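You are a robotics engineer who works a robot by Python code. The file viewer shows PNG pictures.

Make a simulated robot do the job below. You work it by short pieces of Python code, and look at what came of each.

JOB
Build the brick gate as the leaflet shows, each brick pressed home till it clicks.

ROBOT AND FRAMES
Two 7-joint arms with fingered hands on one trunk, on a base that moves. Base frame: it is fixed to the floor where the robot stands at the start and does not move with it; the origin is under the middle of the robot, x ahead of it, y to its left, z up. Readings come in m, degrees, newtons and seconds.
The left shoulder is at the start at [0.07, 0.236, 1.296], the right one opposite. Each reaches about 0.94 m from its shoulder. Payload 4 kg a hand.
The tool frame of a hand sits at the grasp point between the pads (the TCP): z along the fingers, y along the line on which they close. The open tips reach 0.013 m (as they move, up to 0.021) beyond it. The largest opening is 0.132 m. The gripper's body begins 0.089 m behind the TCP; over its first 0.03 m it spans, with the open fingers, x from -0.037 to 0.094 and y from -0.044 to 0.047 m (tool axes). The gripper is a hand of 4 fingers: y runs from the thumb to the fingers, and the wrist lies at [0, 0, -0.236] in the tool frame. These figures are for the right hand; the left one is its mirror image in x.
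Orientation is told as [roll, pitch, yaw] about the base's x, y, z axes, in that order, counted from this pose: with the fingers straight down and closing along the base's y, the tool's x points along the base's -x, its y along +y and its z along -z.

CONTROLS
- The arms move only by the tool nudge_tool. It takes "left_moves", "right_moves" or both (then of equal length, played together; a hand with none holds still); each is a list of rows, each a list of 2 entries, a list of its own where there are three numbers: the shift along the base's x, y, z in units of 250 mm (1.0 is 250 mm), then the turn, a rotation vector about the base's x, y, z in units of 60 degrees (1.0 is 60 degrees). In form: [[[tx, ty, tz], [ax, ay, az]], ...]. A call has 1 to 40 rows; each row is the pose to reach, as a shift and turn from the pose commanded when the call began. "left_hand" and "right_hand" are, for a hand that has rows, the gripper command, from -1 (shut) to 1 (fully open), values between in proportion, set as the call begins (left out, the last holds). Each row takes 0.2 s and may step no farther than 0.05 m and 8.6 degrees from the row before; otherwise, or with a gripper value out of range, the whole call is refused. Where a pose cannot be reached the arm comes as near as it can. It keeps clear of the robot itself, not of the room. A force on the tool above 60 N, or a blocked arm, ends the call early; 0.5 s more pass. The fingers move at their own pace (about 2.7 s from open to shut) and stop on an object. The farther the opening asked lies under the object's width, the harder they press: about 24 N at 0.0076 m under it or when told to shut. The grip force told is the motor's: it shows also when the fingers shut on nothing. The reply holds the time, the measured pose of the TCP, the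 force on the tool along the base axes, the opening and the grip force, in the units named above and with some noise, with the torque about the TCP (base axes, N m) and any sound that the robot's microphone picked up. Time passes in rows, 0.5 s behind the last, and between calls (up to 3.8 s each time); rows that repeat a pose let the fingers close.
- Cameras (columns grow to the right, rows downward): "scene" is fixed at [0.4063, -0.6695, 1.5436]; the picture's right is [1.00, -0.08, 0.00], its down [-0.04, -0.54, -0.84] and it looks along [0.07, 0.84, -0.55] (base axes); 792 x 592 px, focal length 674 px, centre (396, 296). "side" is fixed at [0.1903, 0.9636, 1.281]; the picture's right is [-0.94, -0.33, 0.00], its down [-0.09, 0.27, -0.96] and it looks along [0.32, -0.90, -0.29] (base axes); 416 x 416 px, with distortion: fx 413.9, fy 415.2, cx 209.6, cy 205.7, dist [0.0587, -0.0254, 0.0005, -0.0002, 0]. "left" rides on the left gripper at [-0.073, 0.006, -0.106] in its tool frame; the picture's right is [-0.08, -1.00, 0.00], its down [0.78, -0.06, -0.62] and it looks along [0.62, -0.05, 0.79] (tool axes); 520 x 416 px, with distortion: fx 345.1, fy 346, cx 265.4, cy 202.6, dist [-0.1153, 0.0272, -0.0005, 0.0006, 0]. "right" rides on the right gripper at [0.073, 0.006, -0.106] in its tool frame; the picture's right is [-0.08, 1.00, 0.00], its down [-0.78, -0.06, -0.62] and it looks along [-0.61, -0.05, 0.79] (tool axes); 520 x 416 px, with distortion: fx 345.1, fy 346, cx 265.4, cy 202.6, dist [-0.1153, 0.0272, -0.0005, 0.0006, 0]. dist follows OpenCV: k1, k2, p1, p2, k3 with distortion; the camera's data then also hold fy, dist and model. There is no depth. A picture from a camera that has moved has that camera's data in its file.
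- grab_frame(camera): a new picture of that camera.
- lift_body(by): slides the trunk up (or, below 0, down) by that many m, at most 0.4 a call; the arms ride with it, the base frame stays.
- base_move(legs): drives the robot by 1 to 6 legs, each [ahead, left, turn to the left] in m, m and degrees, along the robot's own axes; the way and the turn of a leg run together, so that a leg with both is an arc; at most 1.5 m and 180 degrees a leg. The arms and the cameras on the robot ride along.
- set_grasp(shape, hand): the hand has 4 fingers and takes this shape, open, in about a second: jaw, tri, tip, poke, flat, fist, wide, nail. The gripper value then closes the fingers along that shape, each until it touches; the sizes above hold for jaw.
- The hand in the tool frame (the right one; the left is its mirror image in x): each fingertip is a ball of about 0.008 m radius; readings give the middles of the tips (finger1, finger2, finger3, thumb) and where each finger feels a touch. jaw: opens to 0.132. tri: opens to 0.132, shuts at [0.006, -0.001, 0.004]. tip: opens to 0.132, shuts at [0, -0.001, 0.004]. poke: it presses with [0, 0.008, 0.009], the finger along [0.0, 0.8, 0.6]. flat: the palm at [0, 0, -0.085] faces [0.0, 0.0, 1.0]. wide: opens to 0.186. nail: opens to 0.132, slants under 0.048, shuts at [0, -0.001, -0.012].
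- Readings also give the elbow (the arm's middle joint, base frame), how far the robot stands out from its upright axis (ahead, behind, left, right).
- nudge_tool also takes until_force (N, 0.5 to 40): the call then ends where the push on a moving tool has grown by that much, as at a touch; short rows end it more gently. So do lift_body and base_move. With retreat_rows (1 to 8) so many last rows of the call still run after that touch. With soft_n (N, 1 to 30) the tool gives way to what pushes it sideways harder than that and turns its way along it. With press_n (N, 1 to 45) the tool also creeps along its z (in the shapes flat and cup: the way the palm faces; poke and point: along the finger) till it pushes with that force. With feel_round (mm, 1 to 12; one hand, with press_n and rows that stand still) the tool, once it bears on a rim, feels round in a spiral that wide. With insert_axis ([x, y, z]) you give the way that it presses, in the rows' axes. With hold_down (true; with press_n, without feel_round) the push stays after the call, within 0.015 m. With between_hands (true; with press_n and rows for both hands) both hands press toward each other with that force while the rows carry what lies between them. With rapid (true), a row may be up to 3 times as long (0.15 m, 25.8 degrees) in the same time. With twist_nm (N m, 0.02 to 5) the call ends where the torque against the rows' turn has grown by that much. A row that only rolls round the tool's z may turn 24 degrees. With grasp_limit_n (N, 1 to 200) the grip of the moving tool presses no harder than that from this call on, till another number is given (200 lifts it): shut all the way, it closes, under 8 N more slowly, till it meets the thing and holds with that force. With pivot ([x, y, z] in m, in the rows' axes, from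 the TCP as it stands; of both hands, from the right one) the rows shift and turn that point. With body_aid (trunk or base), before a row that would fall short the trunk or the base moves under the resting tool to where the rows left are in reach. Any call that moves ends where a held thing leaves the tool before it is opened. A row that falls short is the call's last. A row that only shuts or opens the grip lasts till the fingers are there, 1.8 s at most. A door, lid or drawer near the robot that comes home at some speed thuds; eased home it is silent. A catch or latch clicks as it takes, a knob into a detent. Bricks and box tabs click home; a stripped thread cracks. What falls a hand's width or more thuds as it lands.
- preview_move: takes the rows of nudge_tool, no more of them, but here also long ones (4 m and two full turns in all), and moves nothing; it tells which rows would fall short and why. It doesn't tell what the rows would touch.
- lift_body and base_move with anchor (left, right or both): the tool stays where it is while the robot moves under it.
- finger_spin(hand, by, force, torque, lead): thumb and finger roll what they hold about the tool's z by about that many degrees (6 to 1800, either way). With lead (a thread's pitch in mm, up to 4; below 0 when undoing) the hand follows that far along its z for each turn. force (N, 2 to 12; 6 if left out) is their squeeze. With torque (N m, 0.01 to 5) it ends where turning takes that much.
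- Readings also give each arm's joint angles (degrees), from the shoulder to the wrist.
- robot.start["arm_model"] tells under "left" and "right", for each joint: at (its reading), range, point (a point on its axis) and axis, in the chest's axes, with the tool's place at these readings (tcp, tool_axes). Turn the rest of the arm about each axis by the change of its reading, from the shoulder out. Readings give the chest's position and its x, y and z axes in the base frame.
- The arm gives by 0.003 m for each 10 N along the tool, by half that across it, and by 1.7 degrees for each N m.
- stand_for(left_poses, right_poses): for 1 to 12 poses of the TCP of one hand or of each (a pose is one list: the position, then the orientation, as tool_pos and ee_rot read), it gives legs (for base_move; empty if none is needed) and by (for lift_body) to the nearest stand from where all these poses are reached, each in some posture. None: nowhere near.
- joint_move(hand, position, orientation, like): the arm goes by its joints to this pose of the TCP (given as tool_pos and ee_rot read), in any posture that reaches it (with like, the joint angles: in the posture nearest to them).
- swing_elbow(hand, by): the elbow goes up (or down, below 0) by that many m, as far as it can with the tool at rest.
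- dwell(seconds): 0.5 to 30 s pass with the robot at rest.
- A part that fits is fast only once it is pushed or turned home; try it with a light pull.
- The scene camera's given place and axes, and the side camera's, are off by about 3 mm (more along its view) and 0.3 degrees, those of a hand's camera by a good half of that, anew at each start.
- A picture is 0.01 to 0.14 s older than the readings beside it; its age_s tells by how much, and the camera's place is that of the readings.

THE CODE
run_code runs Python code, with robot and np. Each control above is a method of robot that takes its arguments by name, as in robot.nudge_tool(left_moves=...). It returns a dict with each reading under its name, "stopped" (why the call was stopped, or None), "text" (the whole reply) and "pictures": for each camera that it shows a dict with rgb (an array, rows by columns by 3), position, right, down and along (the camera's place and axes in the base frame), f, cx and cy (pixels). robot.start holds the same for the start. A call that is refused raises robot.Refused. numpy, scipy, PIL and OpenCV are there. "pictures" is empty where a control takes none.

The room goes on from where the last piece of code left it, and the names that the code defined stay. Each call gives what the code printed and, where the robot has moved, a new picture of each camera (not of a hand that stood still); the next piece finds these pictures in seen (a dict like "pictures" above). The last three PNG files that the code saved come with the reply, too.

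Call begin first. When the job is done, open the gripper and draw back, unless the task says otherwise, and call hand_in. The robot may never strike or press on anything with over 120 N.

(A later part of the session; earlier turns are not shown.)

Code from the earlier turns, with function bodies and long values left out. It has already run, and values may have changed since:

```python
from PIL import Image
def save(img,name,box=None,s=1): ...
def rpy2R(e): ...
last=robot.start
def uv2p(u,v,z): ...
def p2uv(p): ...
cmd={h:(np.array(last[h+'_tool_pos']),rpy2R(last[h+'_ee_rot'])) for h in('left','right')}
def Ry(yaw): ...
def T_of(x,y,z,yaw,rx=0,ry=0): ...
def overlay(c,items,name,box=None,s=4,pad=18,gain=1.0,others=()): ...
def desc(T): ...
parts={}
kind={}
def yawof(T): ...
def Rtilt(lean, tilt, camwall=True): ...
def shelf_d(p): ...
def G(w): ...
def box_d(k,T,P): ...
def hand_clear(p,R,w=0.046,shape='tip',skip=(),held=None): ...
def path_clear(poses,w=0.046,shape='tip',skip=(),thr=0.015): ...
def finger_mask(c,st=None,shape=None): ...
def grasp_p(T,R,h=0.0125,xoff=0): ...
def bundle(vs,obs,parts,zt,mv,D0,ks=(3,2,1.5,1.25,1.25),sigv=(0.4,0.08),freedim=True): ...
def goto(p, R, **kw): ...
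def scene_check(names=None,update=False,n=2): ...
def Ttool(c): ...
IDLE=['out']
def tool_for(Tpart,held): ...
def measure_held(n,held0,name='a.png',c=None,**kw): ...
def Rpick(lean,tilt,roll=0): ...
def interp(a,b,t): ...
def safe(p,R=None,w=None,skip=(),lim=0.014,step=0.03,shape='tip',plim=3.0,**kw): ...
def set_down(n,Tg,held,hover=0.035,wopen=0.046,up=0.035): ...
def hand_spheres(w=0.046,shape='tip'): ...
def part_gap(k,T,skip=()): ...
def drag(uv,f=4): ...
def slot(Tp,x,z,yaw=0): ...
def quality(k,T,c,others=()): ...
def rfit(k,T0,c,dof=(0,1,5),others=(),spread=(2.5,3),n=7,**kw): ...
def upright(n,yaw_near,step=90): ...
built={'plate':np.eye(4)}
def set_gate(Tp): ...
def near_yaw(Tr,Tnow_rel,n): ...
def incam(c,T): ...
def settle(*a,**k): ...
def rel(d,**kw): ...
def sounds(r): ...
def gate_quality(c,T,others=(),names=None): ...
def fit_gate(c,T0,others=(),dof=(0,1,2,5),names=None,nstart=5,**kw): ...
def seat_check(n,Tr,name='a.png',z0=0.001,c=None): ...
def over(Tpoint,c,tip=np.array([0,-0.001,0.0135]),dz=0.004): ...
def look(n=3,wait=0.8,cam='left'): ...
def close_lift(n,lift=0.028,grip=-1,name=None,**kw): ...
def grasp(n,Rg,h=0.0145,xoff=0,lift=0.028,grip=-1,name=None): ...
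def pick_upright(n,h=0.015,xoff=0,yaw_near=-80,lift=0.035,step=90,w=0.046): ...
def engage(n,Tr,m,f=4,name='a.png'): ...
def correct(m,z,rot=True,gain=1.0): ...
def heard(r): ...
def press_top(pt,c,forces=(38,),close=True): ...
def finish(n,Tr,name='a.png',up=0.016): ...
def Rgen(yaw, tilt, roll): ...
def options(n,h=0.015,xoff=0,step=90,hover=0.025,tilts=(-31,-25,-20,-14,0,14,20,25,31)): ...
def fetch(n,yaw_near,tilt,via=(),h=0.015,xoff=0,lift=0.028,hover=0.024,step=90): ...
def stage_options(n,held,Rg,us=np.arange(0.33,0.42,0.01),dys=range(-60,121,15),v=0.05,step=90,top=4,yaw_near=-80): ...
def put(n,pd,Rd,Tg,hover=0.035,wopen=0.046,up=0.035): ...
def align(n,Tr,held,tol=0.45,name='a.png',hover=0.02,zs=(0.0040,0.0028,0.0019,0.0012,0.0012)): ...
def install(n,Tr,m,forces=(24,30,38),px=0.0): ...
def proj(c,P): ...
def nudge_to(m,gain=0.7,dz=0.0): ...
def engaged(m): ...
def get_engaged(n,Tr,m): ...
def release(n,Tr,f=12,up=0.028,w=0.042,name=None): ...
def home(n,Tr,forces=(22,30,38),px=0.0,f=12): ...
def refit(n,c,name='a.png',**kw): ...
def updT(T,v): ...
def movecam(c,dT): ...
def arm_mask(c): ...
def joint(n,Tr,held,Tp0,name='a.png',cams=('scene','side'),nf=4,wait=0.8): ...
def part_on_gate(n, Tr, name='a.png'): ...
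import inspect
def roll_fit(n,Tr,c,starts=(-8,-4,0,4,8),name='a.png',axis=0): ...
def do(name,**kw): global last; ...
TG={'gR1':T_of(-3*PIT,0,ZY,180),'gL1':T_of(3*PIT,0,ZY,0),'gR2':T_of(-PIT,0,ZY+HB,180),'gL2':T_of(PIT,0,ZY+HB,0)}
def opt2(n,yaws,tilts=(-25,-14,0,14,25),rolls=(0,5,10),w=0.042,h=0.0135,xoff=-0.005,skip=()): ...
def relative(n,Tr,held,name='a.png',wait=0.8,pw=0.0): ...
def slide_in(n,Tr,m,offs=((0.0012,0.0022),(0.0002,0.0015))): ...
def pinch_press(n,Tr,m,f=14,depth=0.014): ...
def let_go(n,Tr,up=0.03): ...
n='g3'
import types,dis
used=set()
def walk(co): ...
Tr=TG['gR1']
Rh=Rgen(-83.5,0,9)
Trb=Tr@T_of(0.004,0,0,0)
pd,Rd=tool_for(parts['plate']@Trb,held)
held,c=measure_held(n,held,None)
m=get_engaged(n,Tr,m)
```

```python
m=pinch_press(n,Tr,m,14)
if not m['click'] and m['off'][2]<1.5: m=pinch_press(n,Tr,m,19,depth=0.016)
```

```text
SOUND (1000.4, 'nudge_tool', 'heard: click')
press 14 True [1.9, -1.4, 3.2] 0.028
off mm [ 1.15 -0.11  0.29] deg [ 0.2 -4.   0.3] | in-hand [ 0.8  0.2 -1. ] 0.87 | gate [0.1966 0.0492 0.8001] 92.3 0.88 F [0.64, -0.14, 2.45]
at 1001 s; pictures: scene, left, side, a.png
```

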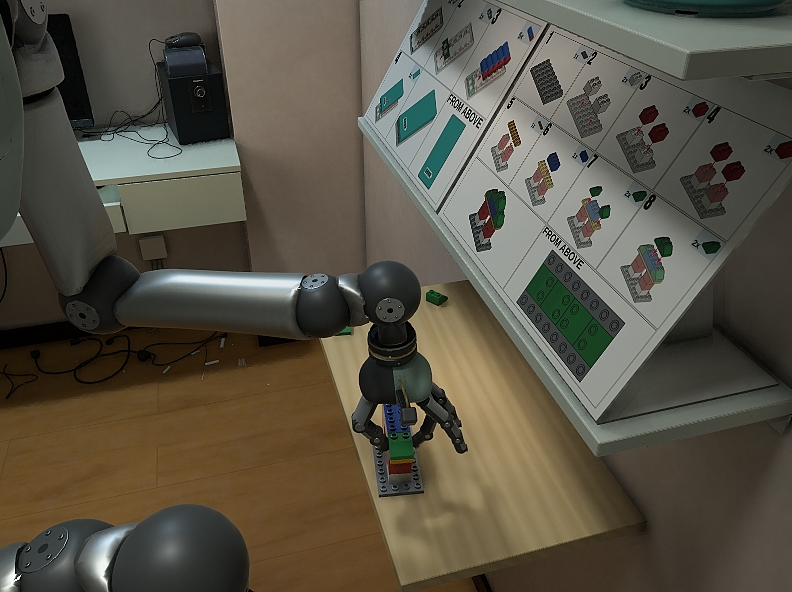

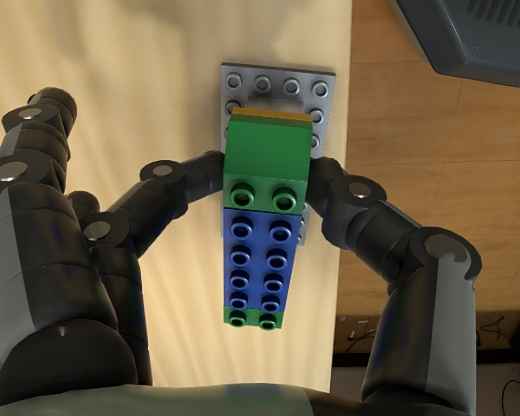

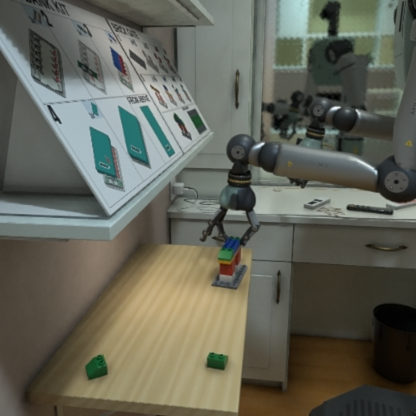

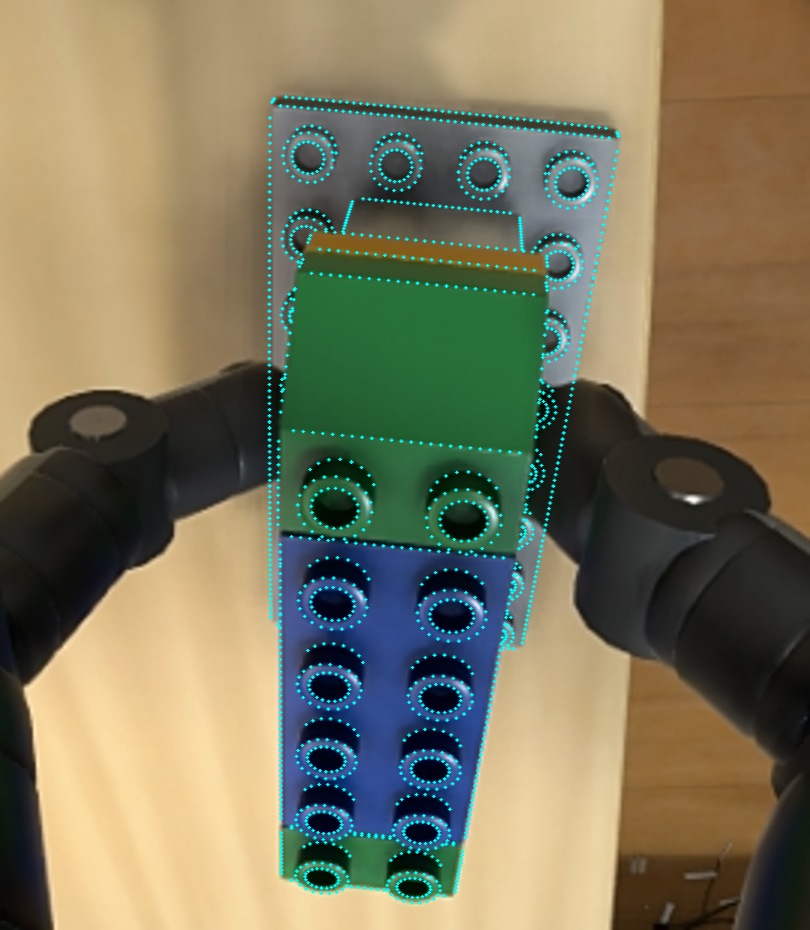

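```python
let_go(n,Tr)
c=look();T,Tp=roll_fit(n,Tr,c,starts=(-4,0,4),axis=1,name=None)
overlay(c,[(kind[k],Tp@built[k]) for k in built],'a.png',s=None,pad=25)
save(c['rgb'],'b.png',(200,20,350,200),6)
s=look(4,0,'scene');save(s['rgb'],'c.png',(360,385,440,505),8)
```

```text
open [0.1, 0.5, -0.5] 0.044
g3 off mm [-0.13 -0.63  2.23] deg [-0.6 -3.3  0.1] {'n': 235, 'med': 0.17, 'inl': 0.85} gate xyz 0.4581 0.0270 0.8009  rpy 0.0 0.0 92.3  uv 0.196 0.047 {'n': 1483, 'med': 0.17, 'inl': 0.82}
g3 off mm [ 0.1  -0.32  1.69] deg [ 0.2 -3.1  0.5] {'n': 235, 'med': 0.19, 'inl': 0.81} gate xyz 0.4581 0.0269 0.8009  rpy 0.0 0.0 92.3  uv 0.196 0.047 {'n': 1521, 'med': 0.17, 'inl': 0.82}
at 1007 s; pictures: scene, left, side, a.png, b.png, c.png
```

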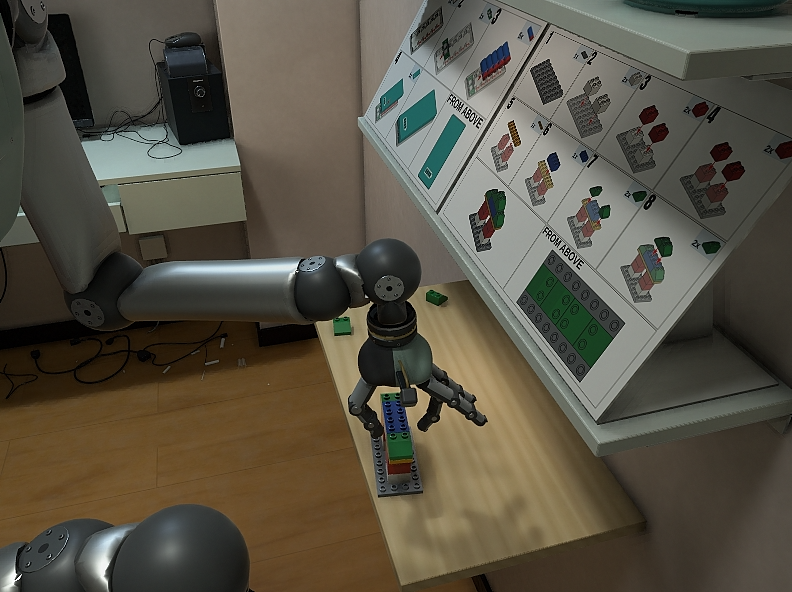

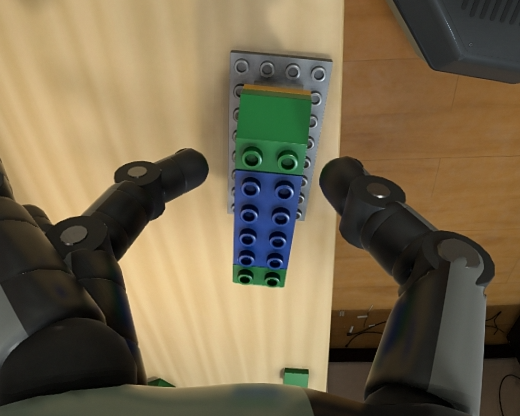

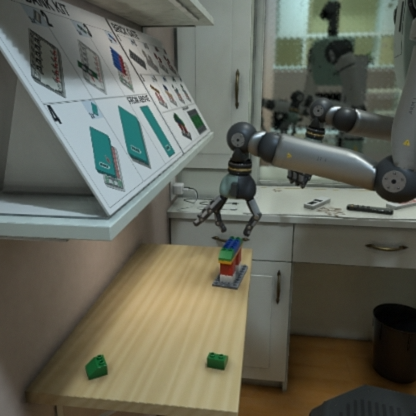

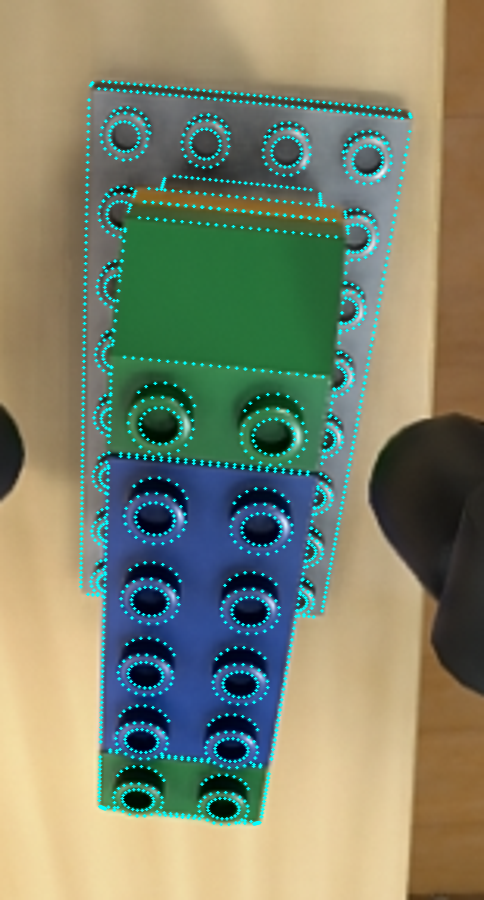

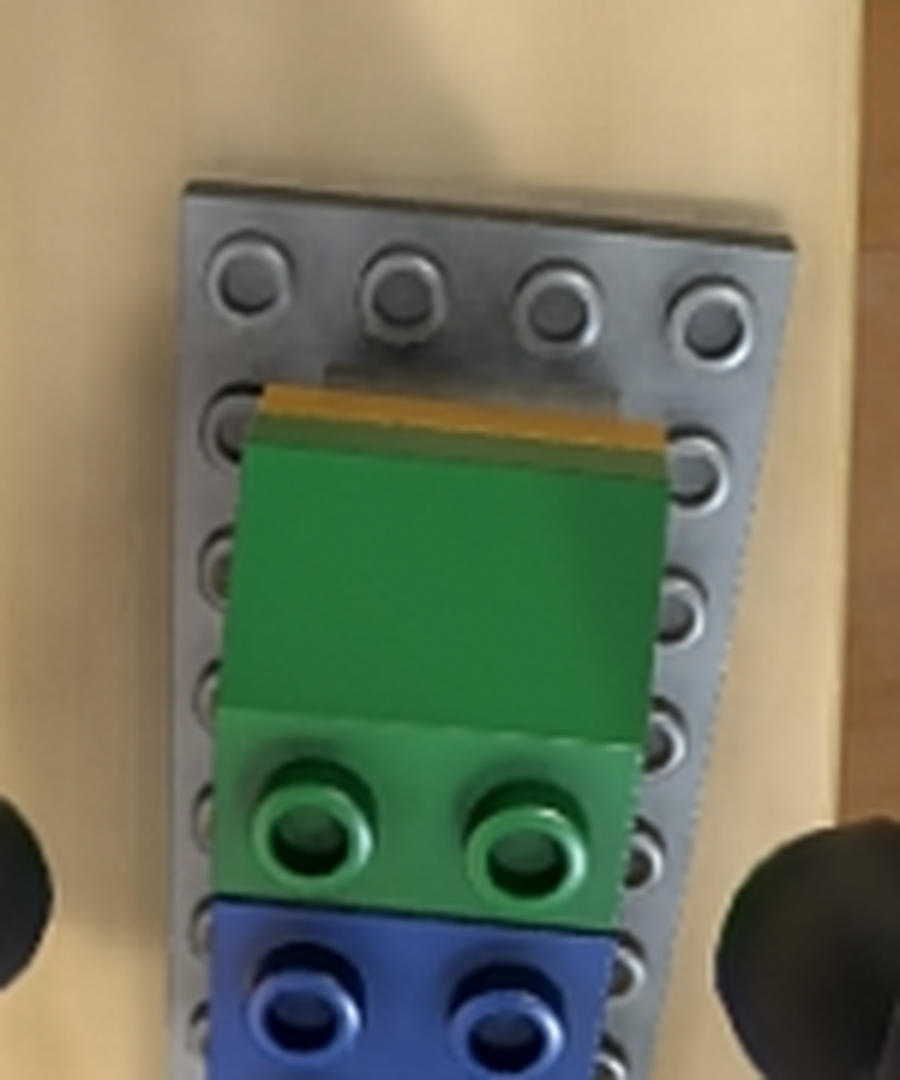

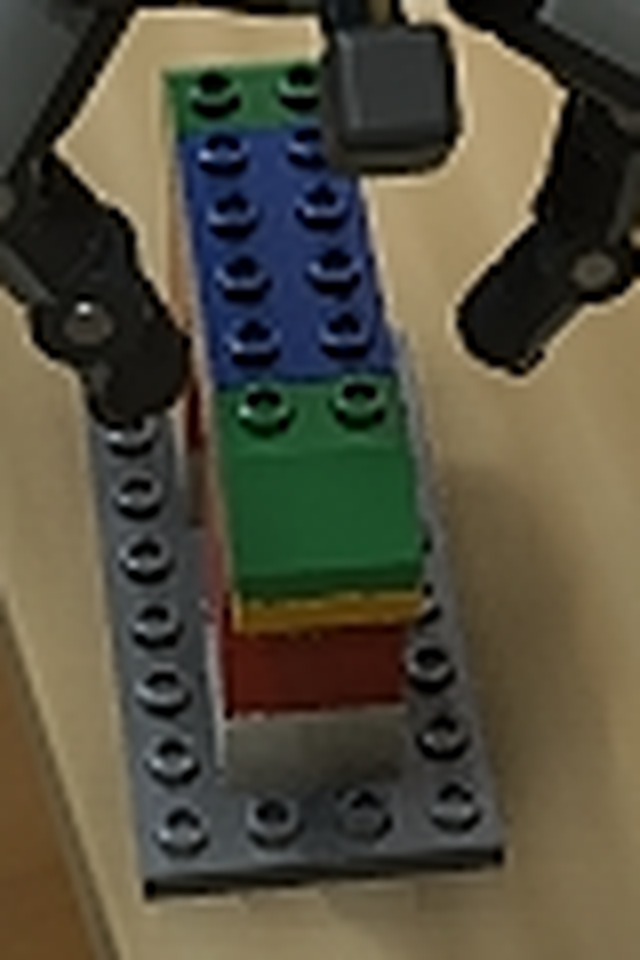

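```python
IDLE[0]='out';n='g4'
safe(np.r_[cmd['left'][0][:2],0.93],Ry(-87))
safe(uv2p(0.36,0.043,0.93),Ry(-86))
held=pick_upright(n,h=0.0115,xoff=-0.004,yaw_near=-85,step=180,w=0.044)
c=look();held,c=measure_held(n,held,'a.png',c=c)
```

```text
at [0.1556 0.0432 0.9274] q [   6.    3.  -17.  101.   14. -106.    4.] clear 0.041 body {'g3': 12.5}
at [0.3615 0.0465 0.9286] q [   0.    4.   14.  105.   12. -107.  -22.] clear 0.04 body {}
at [0.5436 0.0399 0.8557] q [  7.   6.  40.  84.   5. -94. -43.] clear 0.051 j6 {}
g4 xyz 0.3839 0.3617 0.7983  rpy 0.0 0.0 -86.1  uv 0.538 0.040 moved [ 0.1 -0.1 -1.2] 0.2 {'n': 239, 'med': 0.13, 'inl': 0.86}
grasp clearance {'table': 3.0}
w 0.0272 gf 23.4 F [0.4, -0.5, 0.0] [None, [0.0009, 0.0161, 0.0035], None, [0.0005, -0.0159, 0.0035]]
held g4 xyz 0.3812 0.3607 0.8347  rpy -1.1 0.7 -86.1  uv 0.538 0.037 {'n': 200, 'med': 0.12, 'inl': 0.95} in tool [-3.9  0.3 15.5] change [ 0.1 -0.7  0. ] [ 1.1  0.7 -0.1]
held g4 xyz 0.3812 0.3605 0.8345  rpy -1.1 0.5 -86.1  uv 0.538 0.037 {'n': 203, 'med': 0.13, 'inl': 0.94} in tool [-3.9  0.3 15.6] change [0. 0. 0.] [-0.  -0.1  0. ]
at 1026 s; pictures: scene, left, side, a.png
```

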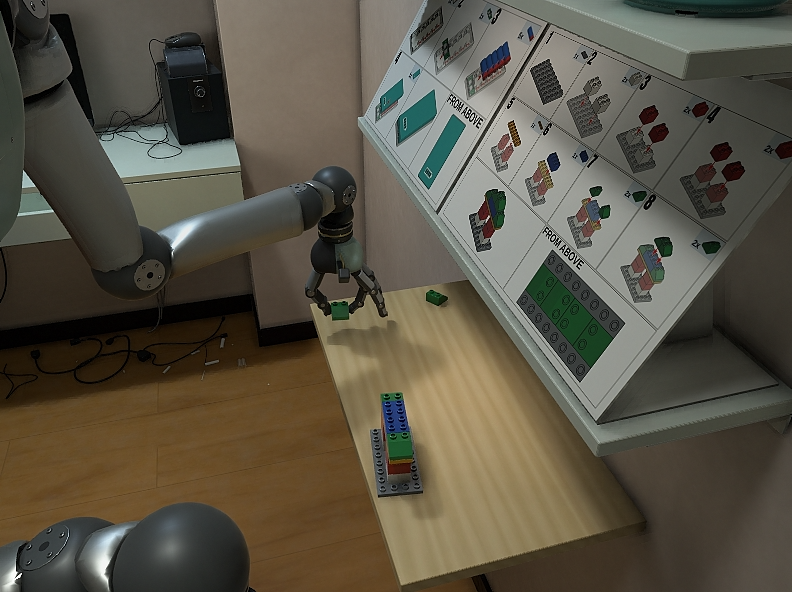

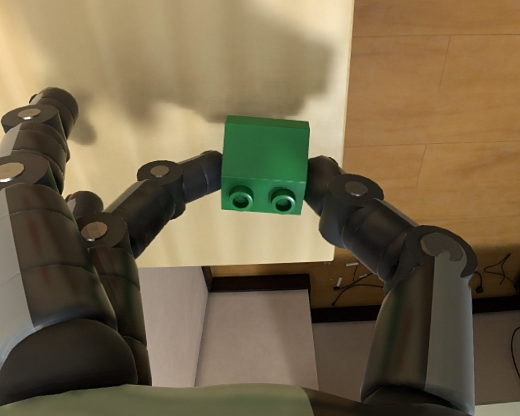

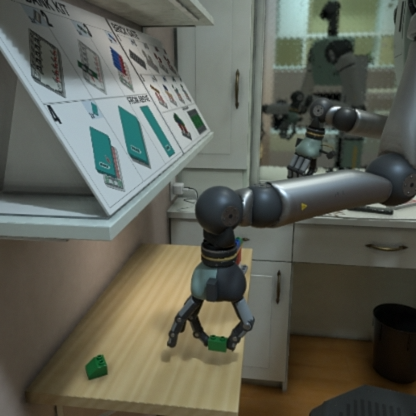

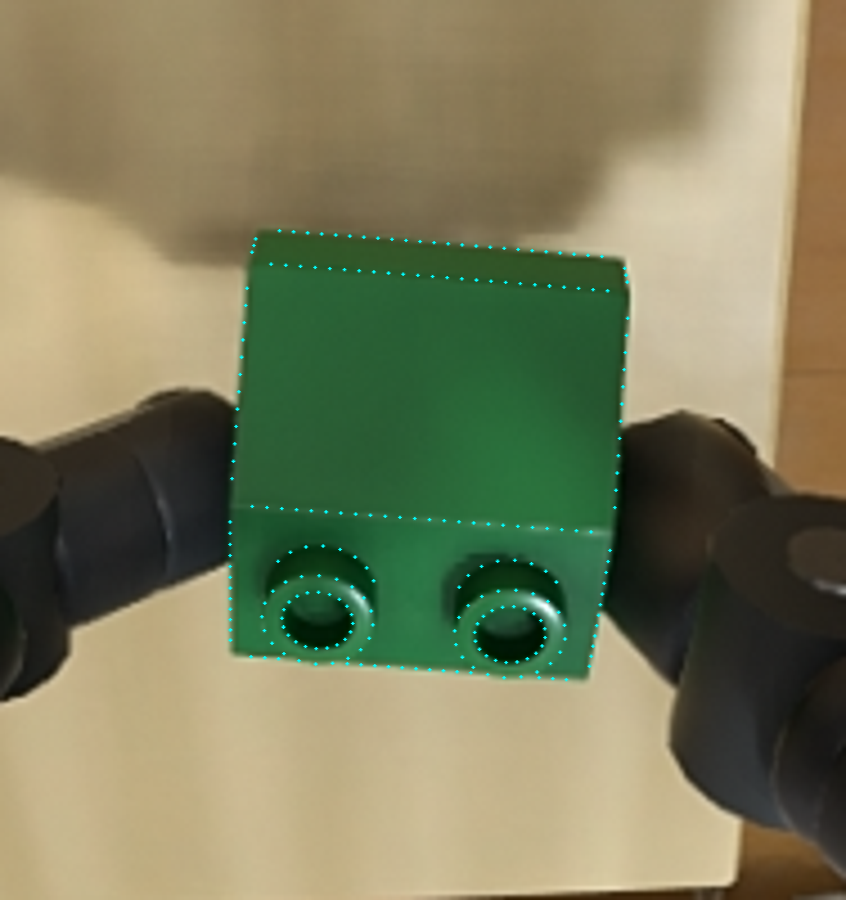

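```python
s=look(8,0,'scene')
im=s['rgb']
a=Image.fromarray(im).crop((500,215,640,395)).resize((140*6,180*6),Image.LANCZOS);a=Image.fromarray((255*(np.array(a)/255.)**0.7).astype(np.uint8));a.save('a.png')
b=Image.fromarray(im).crop((455,170,725,315)).resize((270*5,145*5),Image.LANCZOS);b=Image.fromarray((255*(np.array(b)/255.)**0.7).astype(np.uint8));b.save('b.png')
```

```text
at 1026 s; pictures: a.png, b.png
```

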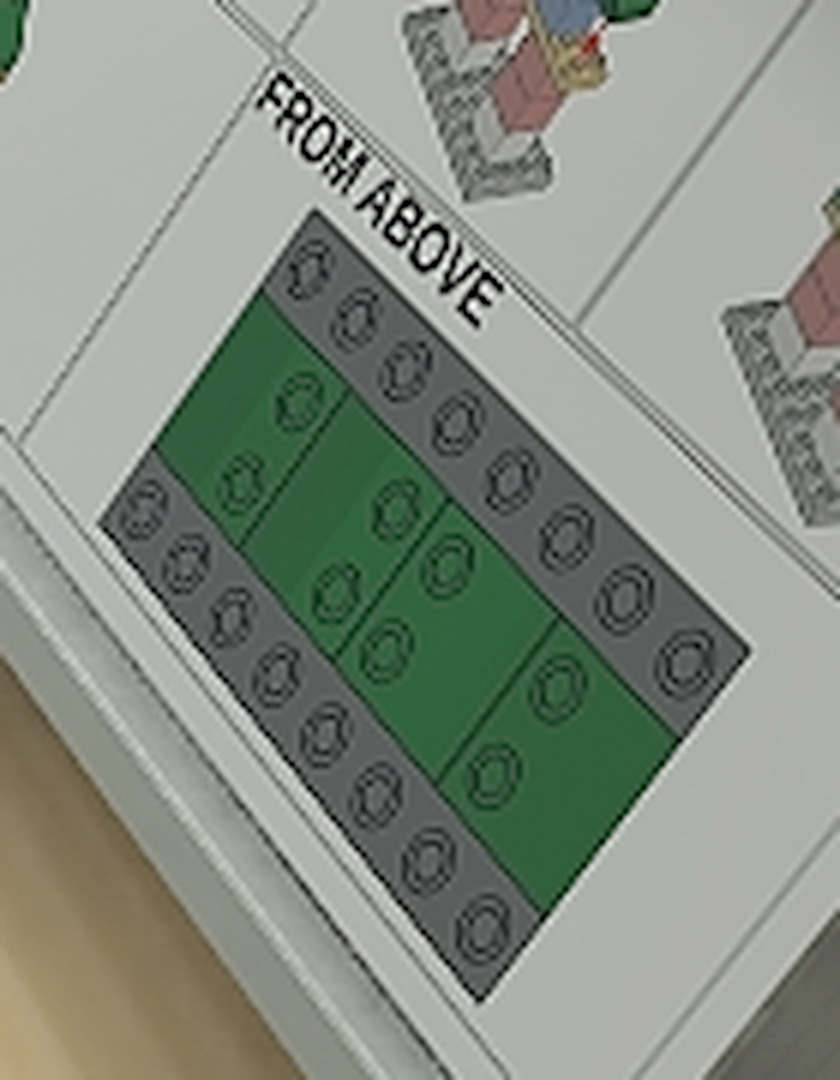

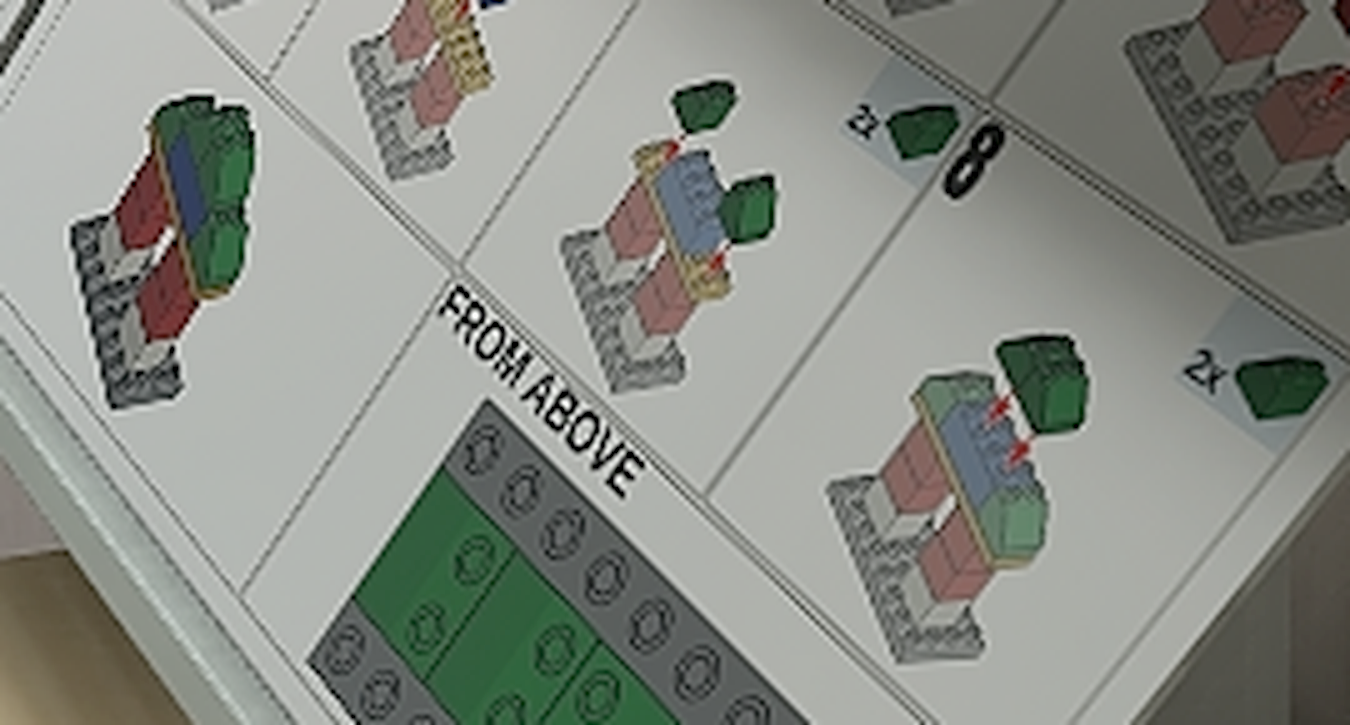

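```python
IDLE[0]='in';Tr=TG['gR2']
pd,Rd=tool_for(parts['plate']@Tr,held);print(p2uv(pd))
safe(uv2p(0.40,0.043,pd[2]+0.02),Rd)
held,c=measure_held(n,held,None)
m=align(n,Tr,held,hover=0.02)
```

```text
[0.184  0.0442 0.9038]
at [0.4024 0.0438 0.9219] q [   1.    2.   22.  104.    8. -105.  -28.] clear 0.043 body {}
held g4 xyz 0.4152 0.2257 0.9074  rpy -0.4 0.4 -87.7  uv 0.399 0.044 {'n': 204, 'med': 0.12, 'inl': 0.92} in tool [-3.9  0.3 15.5] change [ 0.1  0.  -0. ] [-0.   0.4  0. ]
seat clearance {'blue': 8.2}
at [0.4016 0.0443 0.9233] q [   1.    2.   22.  104.    8. -106.  -28.] clear 0.043 body {}
at [0.1809 0.0424 0.9219] q [   3.    2.  -12.  103.   13. -104.    0.] clear 0.046 body {}
off mm [-2.93  0.58 10.72] deg [-0.4  0.3 -0.1] | in-hand [-0.1 -0.  -0.1] 0.9 | gate [0.1968 0.0475 0.8005] 92.4 0.81 F [-0.18, -0.25, 0.0]
  asked (plate axes) [ 2.56 -0.62 -2.48] [-0.5, -0.3, 0.5] None
off mm [ 0.23 -0.25  9.4 ] deg [ 0.   0.  -0.2] | in-hand [-0.   0.   0.1] 0.91 | gate [0.1964 0.0468 0.8004] 92.4 0.81 F [-0.13, 0.02, -0.04]
  asked (plate axes) [-0.15  0.16 -2.39] [-0.2, 0.6, 0.2] None
off mm [0.03 0.88 7.69] deg [-0.3 -0.3  0.2] | in-hand [ 0.1 -0.5 -0.1] 0.91 | gate [0.1966 0.0467 0.8002] 92.3 0.82 F [0.13, -0.05, -0.06]
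  asked (plate axes) [-0.02 -0.57 -1.58] [0.1, -0.6, 1.0] None
off mm [-0.23  0.05  6.26] deg [-0.2 -0.3  0.3] | in-hand [ 0. -0. -0.] 0.9 | gate [0.1966 0.047  0.8011] 92.4 0.82 F [0.08, -0.15, -0.21]
at 1041 s; pictures: scene, left, side, a.png
```

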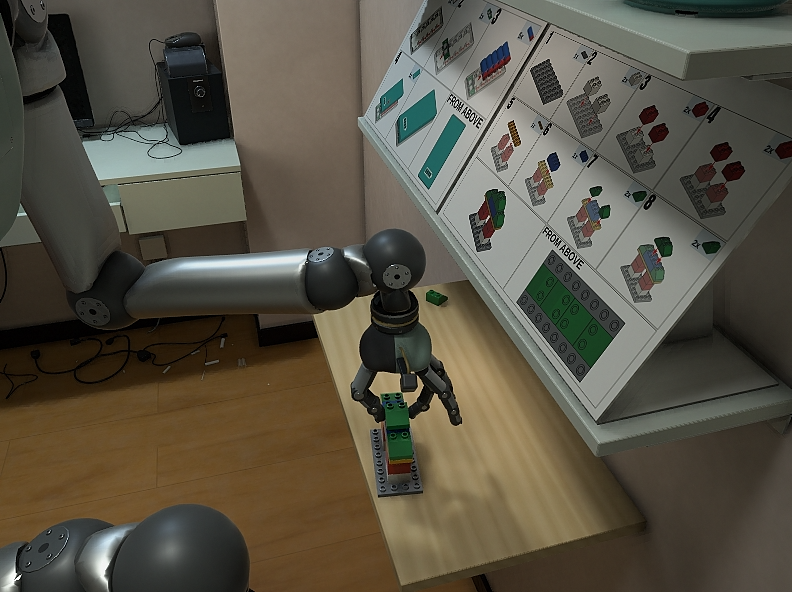

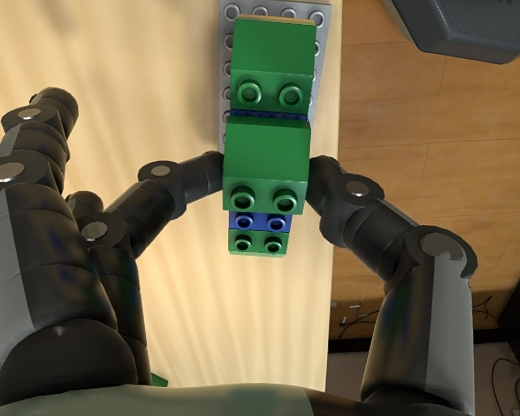

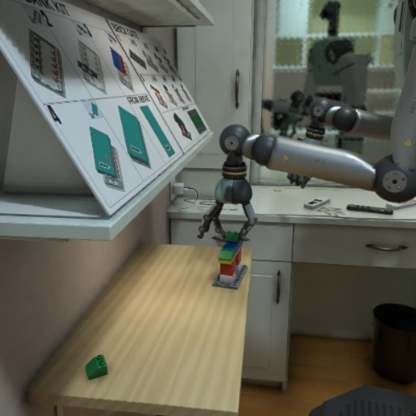

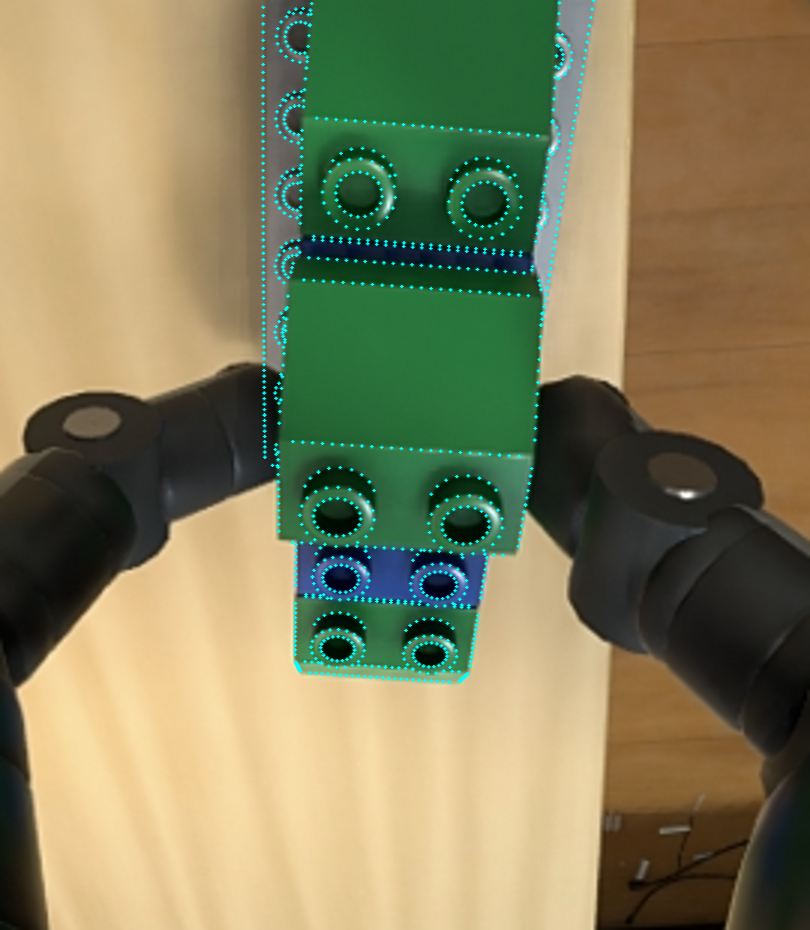

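```python
m=get_engaged(n,Tr,m);print(engaged(m))
if engaged(m):
    m=pinch_press(n,Tr,m,14)
    if not m['click'] and m['off'][2]<1.5: m=pinch_press(n,Tr,m,19,depth=0.016)
```

```text
asked (plate axes) [ 0.15 -0.03 -0.85] [-0.4, 0.4, 0.3] None
off mm [-0.32  0.14  5.47] deg [-0.2 -0.3  0.2] | in-hand [ 0. -0.  0.] 0.92 | gate [0.1957 0.0479 0.8003] 92.4 0.84 F [-0.27, 0.22, 0.01]
  down: stop True [0.7, -0.2, 0.5] []
off mm [0.52 0.11 3.  ] deg [-0.8 -0.1  0.1] | in-hand [-0.1  0.  -0.1] 0.91 | gate [0.1951 0.0477 0.8002] 92.3 0.82 F [-0.33, -0.05, -0.38]
True
   SOUND (1049.6, 'nudge_tool', 'heard: click')
press 14 True [0.1, 1.0, 2.5] 0.0279
off mm [ 0.64  0.03 -0.32] deg [-0.6 -1.1  0.1] | in-hand [ 0.3  0.2 -0.2] 0.89 | gate [0.1947 0.0465 0.8005] 92.3 0.83 F [0.66, 0.35, 2.23]
at 1050 s; pictures: scene, left, side, b.png, a.png
```

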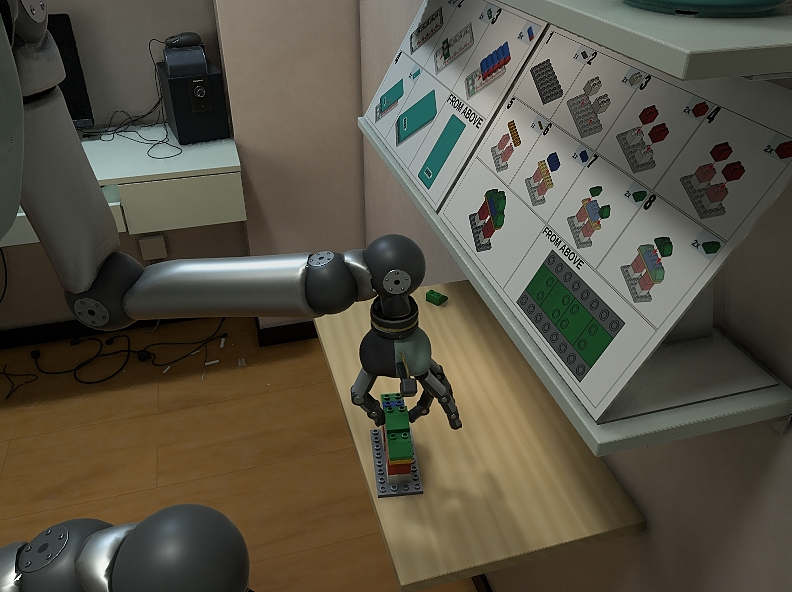

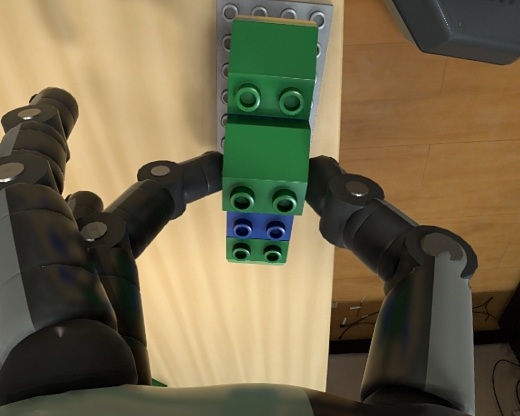

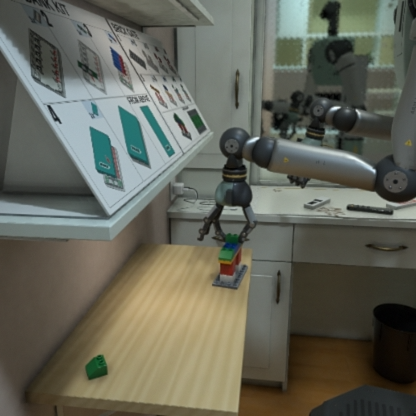

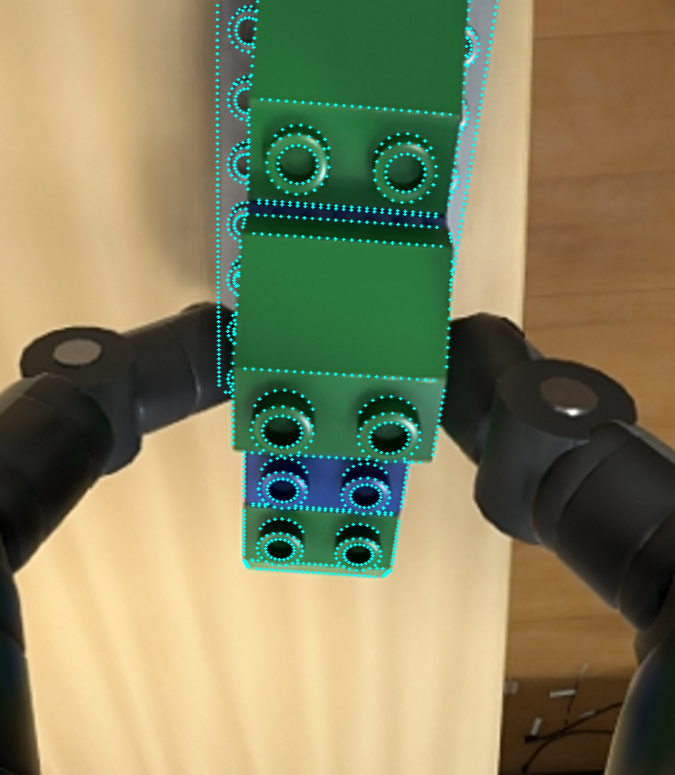

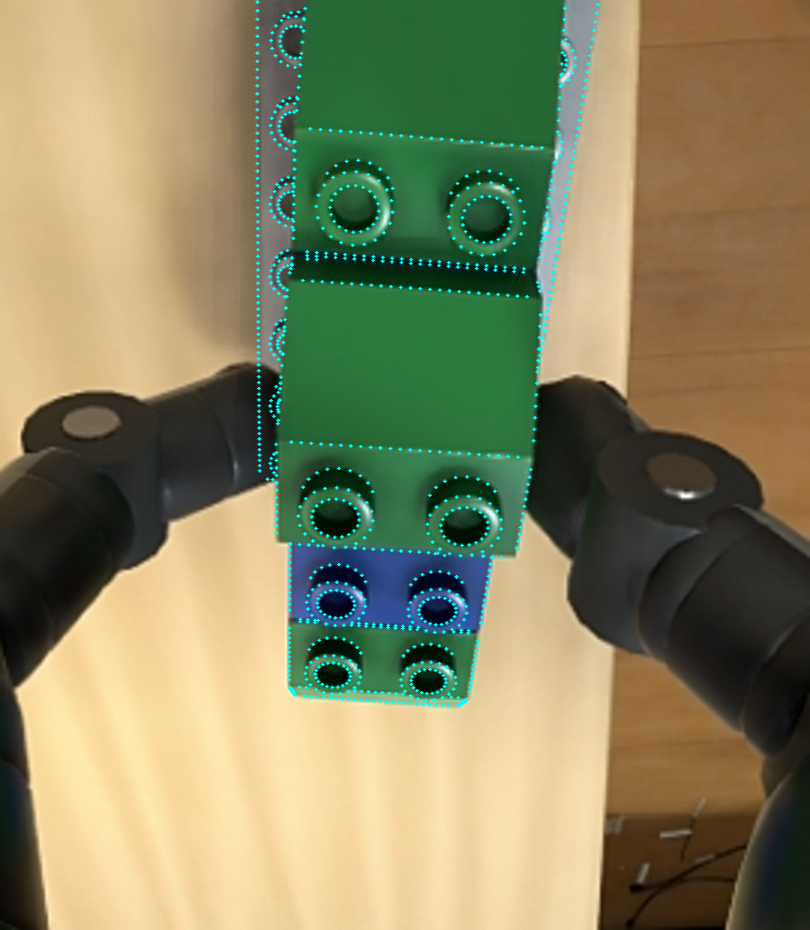

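```python
let_go(n,Tr,up=0.028)
safe(uv2p(0.36,0.04,cmd['left'][0][2]),Ry(-86))
options('g2',h=0.0135,xoff=-0.004,step=180,tilts=(-36,-31,-28,-25,25,28,31,36))
print(desc(parts['g2']),last['robot x, y, heading'])
```

```text
open [-0.7, 0.2, 0.4] 0.0438
g4 off mm [ 0.47  0.04 -0.37] deg [-0.7 -0.9 -0.2] {'n': 221, 'med': 0.17, 'inl': 0.87} gate xyz 0.4589 0.0279 0.7999  rpy 0.0 0.0 92.6  uv 0.196 0.048 {'n': 1156, 'med': 0.15, 'inl': 0.86}
at [0.3604 0.0388 0.9313] q [  -0.    3.   14.  107.   11. -108.  -22.] clear 0.045 body {'g4': 11.0}
   45 31 shelf 22 table 0 g2 41 ik 0.0 37 0.031
   45 36 shelf 34 table -2 g2 42 ik 0.0 36 0.05
   -135 -36 shelf 36 table -2 wall 36 ik 0.0 49 0.06
   -135 -31 shelf 22 table 0 wall 34 ik 0.0 46 0.047
   -135 31 shelf 22 table 0 wall 12 ik 0.201 0 -0.002
   -135 36 shelf 34 table -2 wall 7 ik 0.218 0 0.002
xyz 0.5715 0.4490 0.7995  rpy 0.0 0.0 45.3  uv 0.587 0.241 [-0.0106, -0.1763, 1.2]
at 1059 s; pictures: scene, left, side, a.png
```

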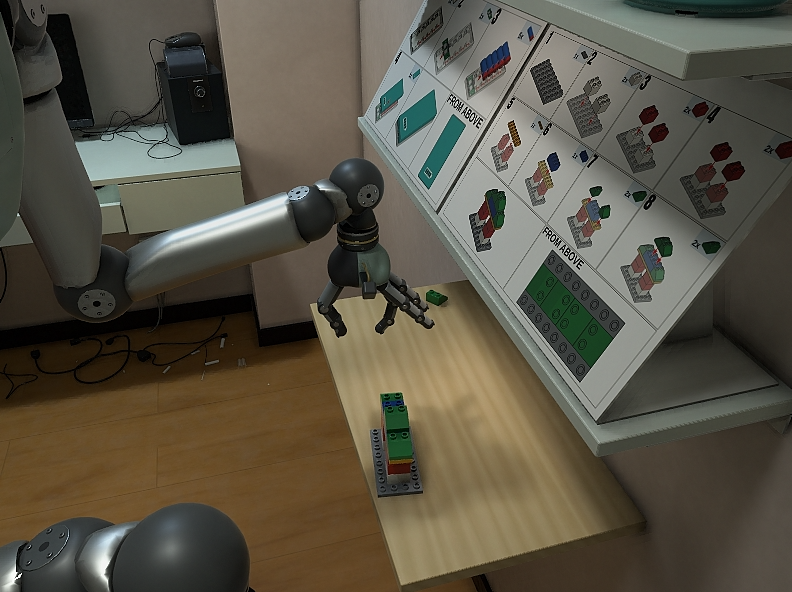

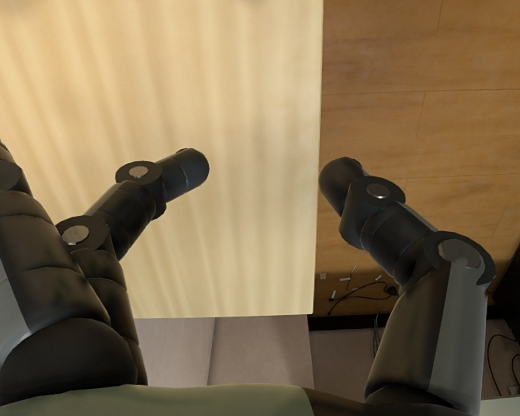

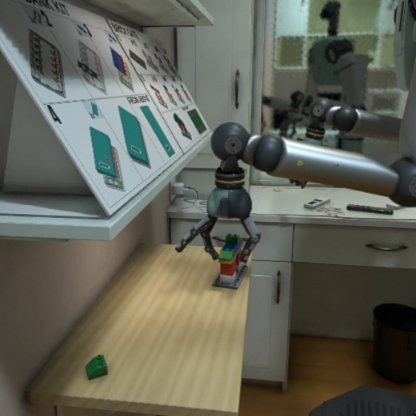

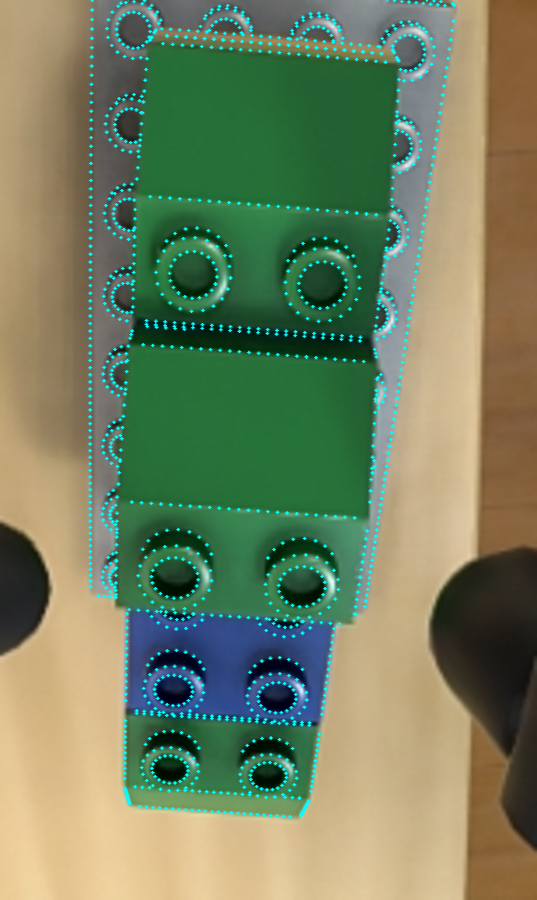

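```python
n='g2';IDLE[0]='out'
y=yawof(parts[n])-180;Rg=Rgen(y,-35,6);pg=grasp_p(parts[n],Rg,h=0.0135,xoff=-0.004)
for dz in (0,0.012,0.024):
    IDLE[0]='in';a=hand_clear(pg+[0,0,dz],Rg,skip=(n,));print(dz,{k:round(v*1000) for k,v in a.items() if v<0.06})
IDLE[0]='out'
w1=uv2p(0.50,0.05,0.875);w2=uv2p(0.56,0.13,0.845)
print(path_clear([cmd['left'],(w1,Rg),(w2,Rg),(pg+[0,0,0.024],Rg)],skip=(n,),thr=0.04))
safe(w1,Rg);safe(w2,Rg)
c=look();refit(n,c,name='a.png')
```

```text
0 {'g2': 41, 'wall': 36, 'table': 0, 'shelf': 58}
0.012 {'g2': 45, 'wall': 36, 'table': 12, 'shelf': 46}
0.024 {'g2': 50, 'wall': 36, 'table': 24, 'shelf': 35}
{'wall': 35.6, 'table': 34.3, 'shelf': 34.7}
at [0.5017 0.05   0.8762] q [-23.  14.  19. 106.  -5. -55. -46.] clear 0.145 body {}
at [0.5596 0.1298 0.8444] q [ -8.  19.  21.  84. -12. -48. -46.] clear 0.098 body {}
g2 xyz 0.5778 0.4530 0.7977  rpy 0.0 0.0 46.0  uv 0.590 0.248 moved [ 6.2  4.  -1.9] 0.7 {'n': 135, 'med': 0.17, 'inl': 0.87}
at 1064 s; pictures: scene, left, side, a.png
```

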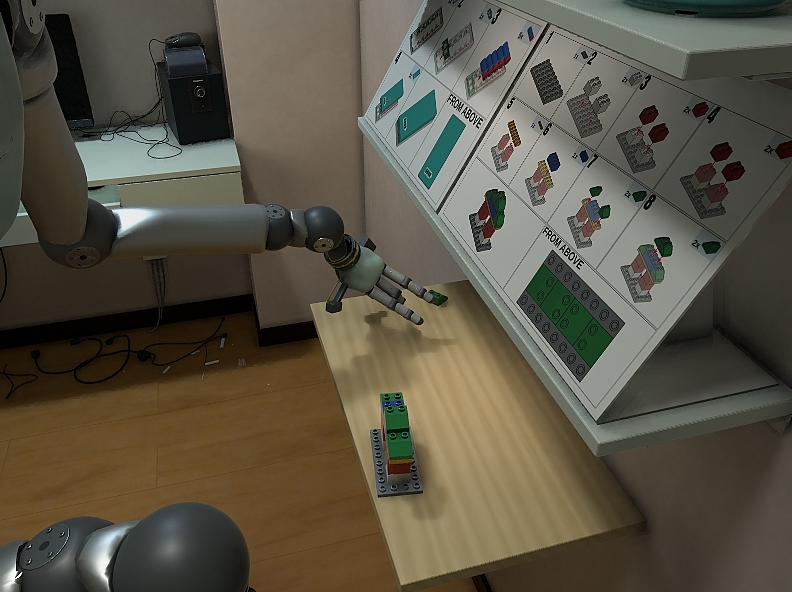

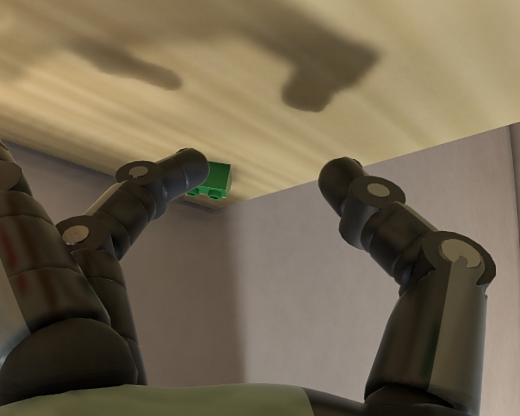

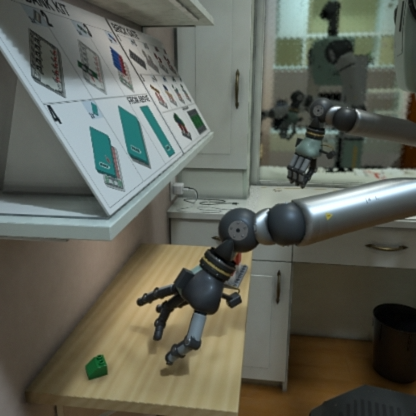

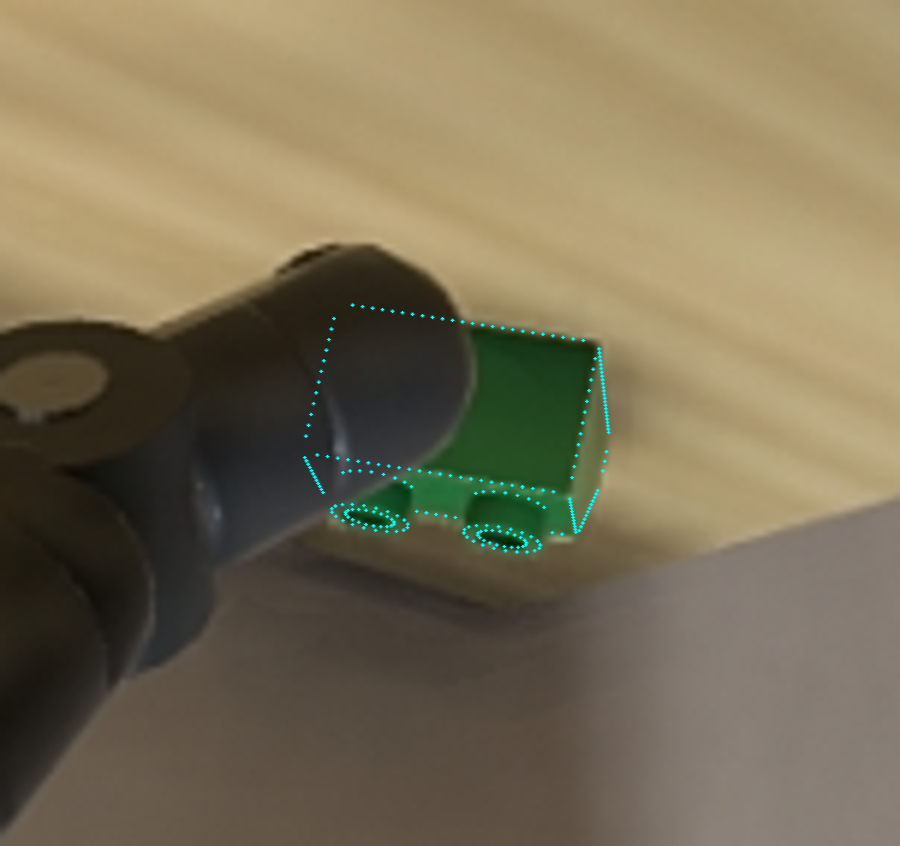

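```python
Tm=parts[n].copy();Tm[:2,3]=(Tm[:2,3]+np.array([0.5715,0.4490]))/2;parts[n]=Tm
Rg=Rgen(yawof(parts[n])-180,-32,6);pg=grasp_p(parts[n],Rg,h=0.0135,xoff=-0.004)
back=-parts[n][:3,0]
safe(pg+back*0.03+[0,0,0.024],Rg)
c=look();refit(n,c,name='a.png')
```

```text
at [0.5711 0.2167 0.8427] q [  9.  23.  18.  64. -14. -48. -48.] clear 0.028 j6 {}
g2 xyz 0.5748 0.4515 0.7985  rpy 0.0 0.0 45.5  uv 0.589 0.245 moved [ 0.1  0.5 -1. ] -0.5 {'n': 195, 'med': 0.15, 'inl': 0.9}
at 1066 s; pictures: scene, left, side, a.png
```

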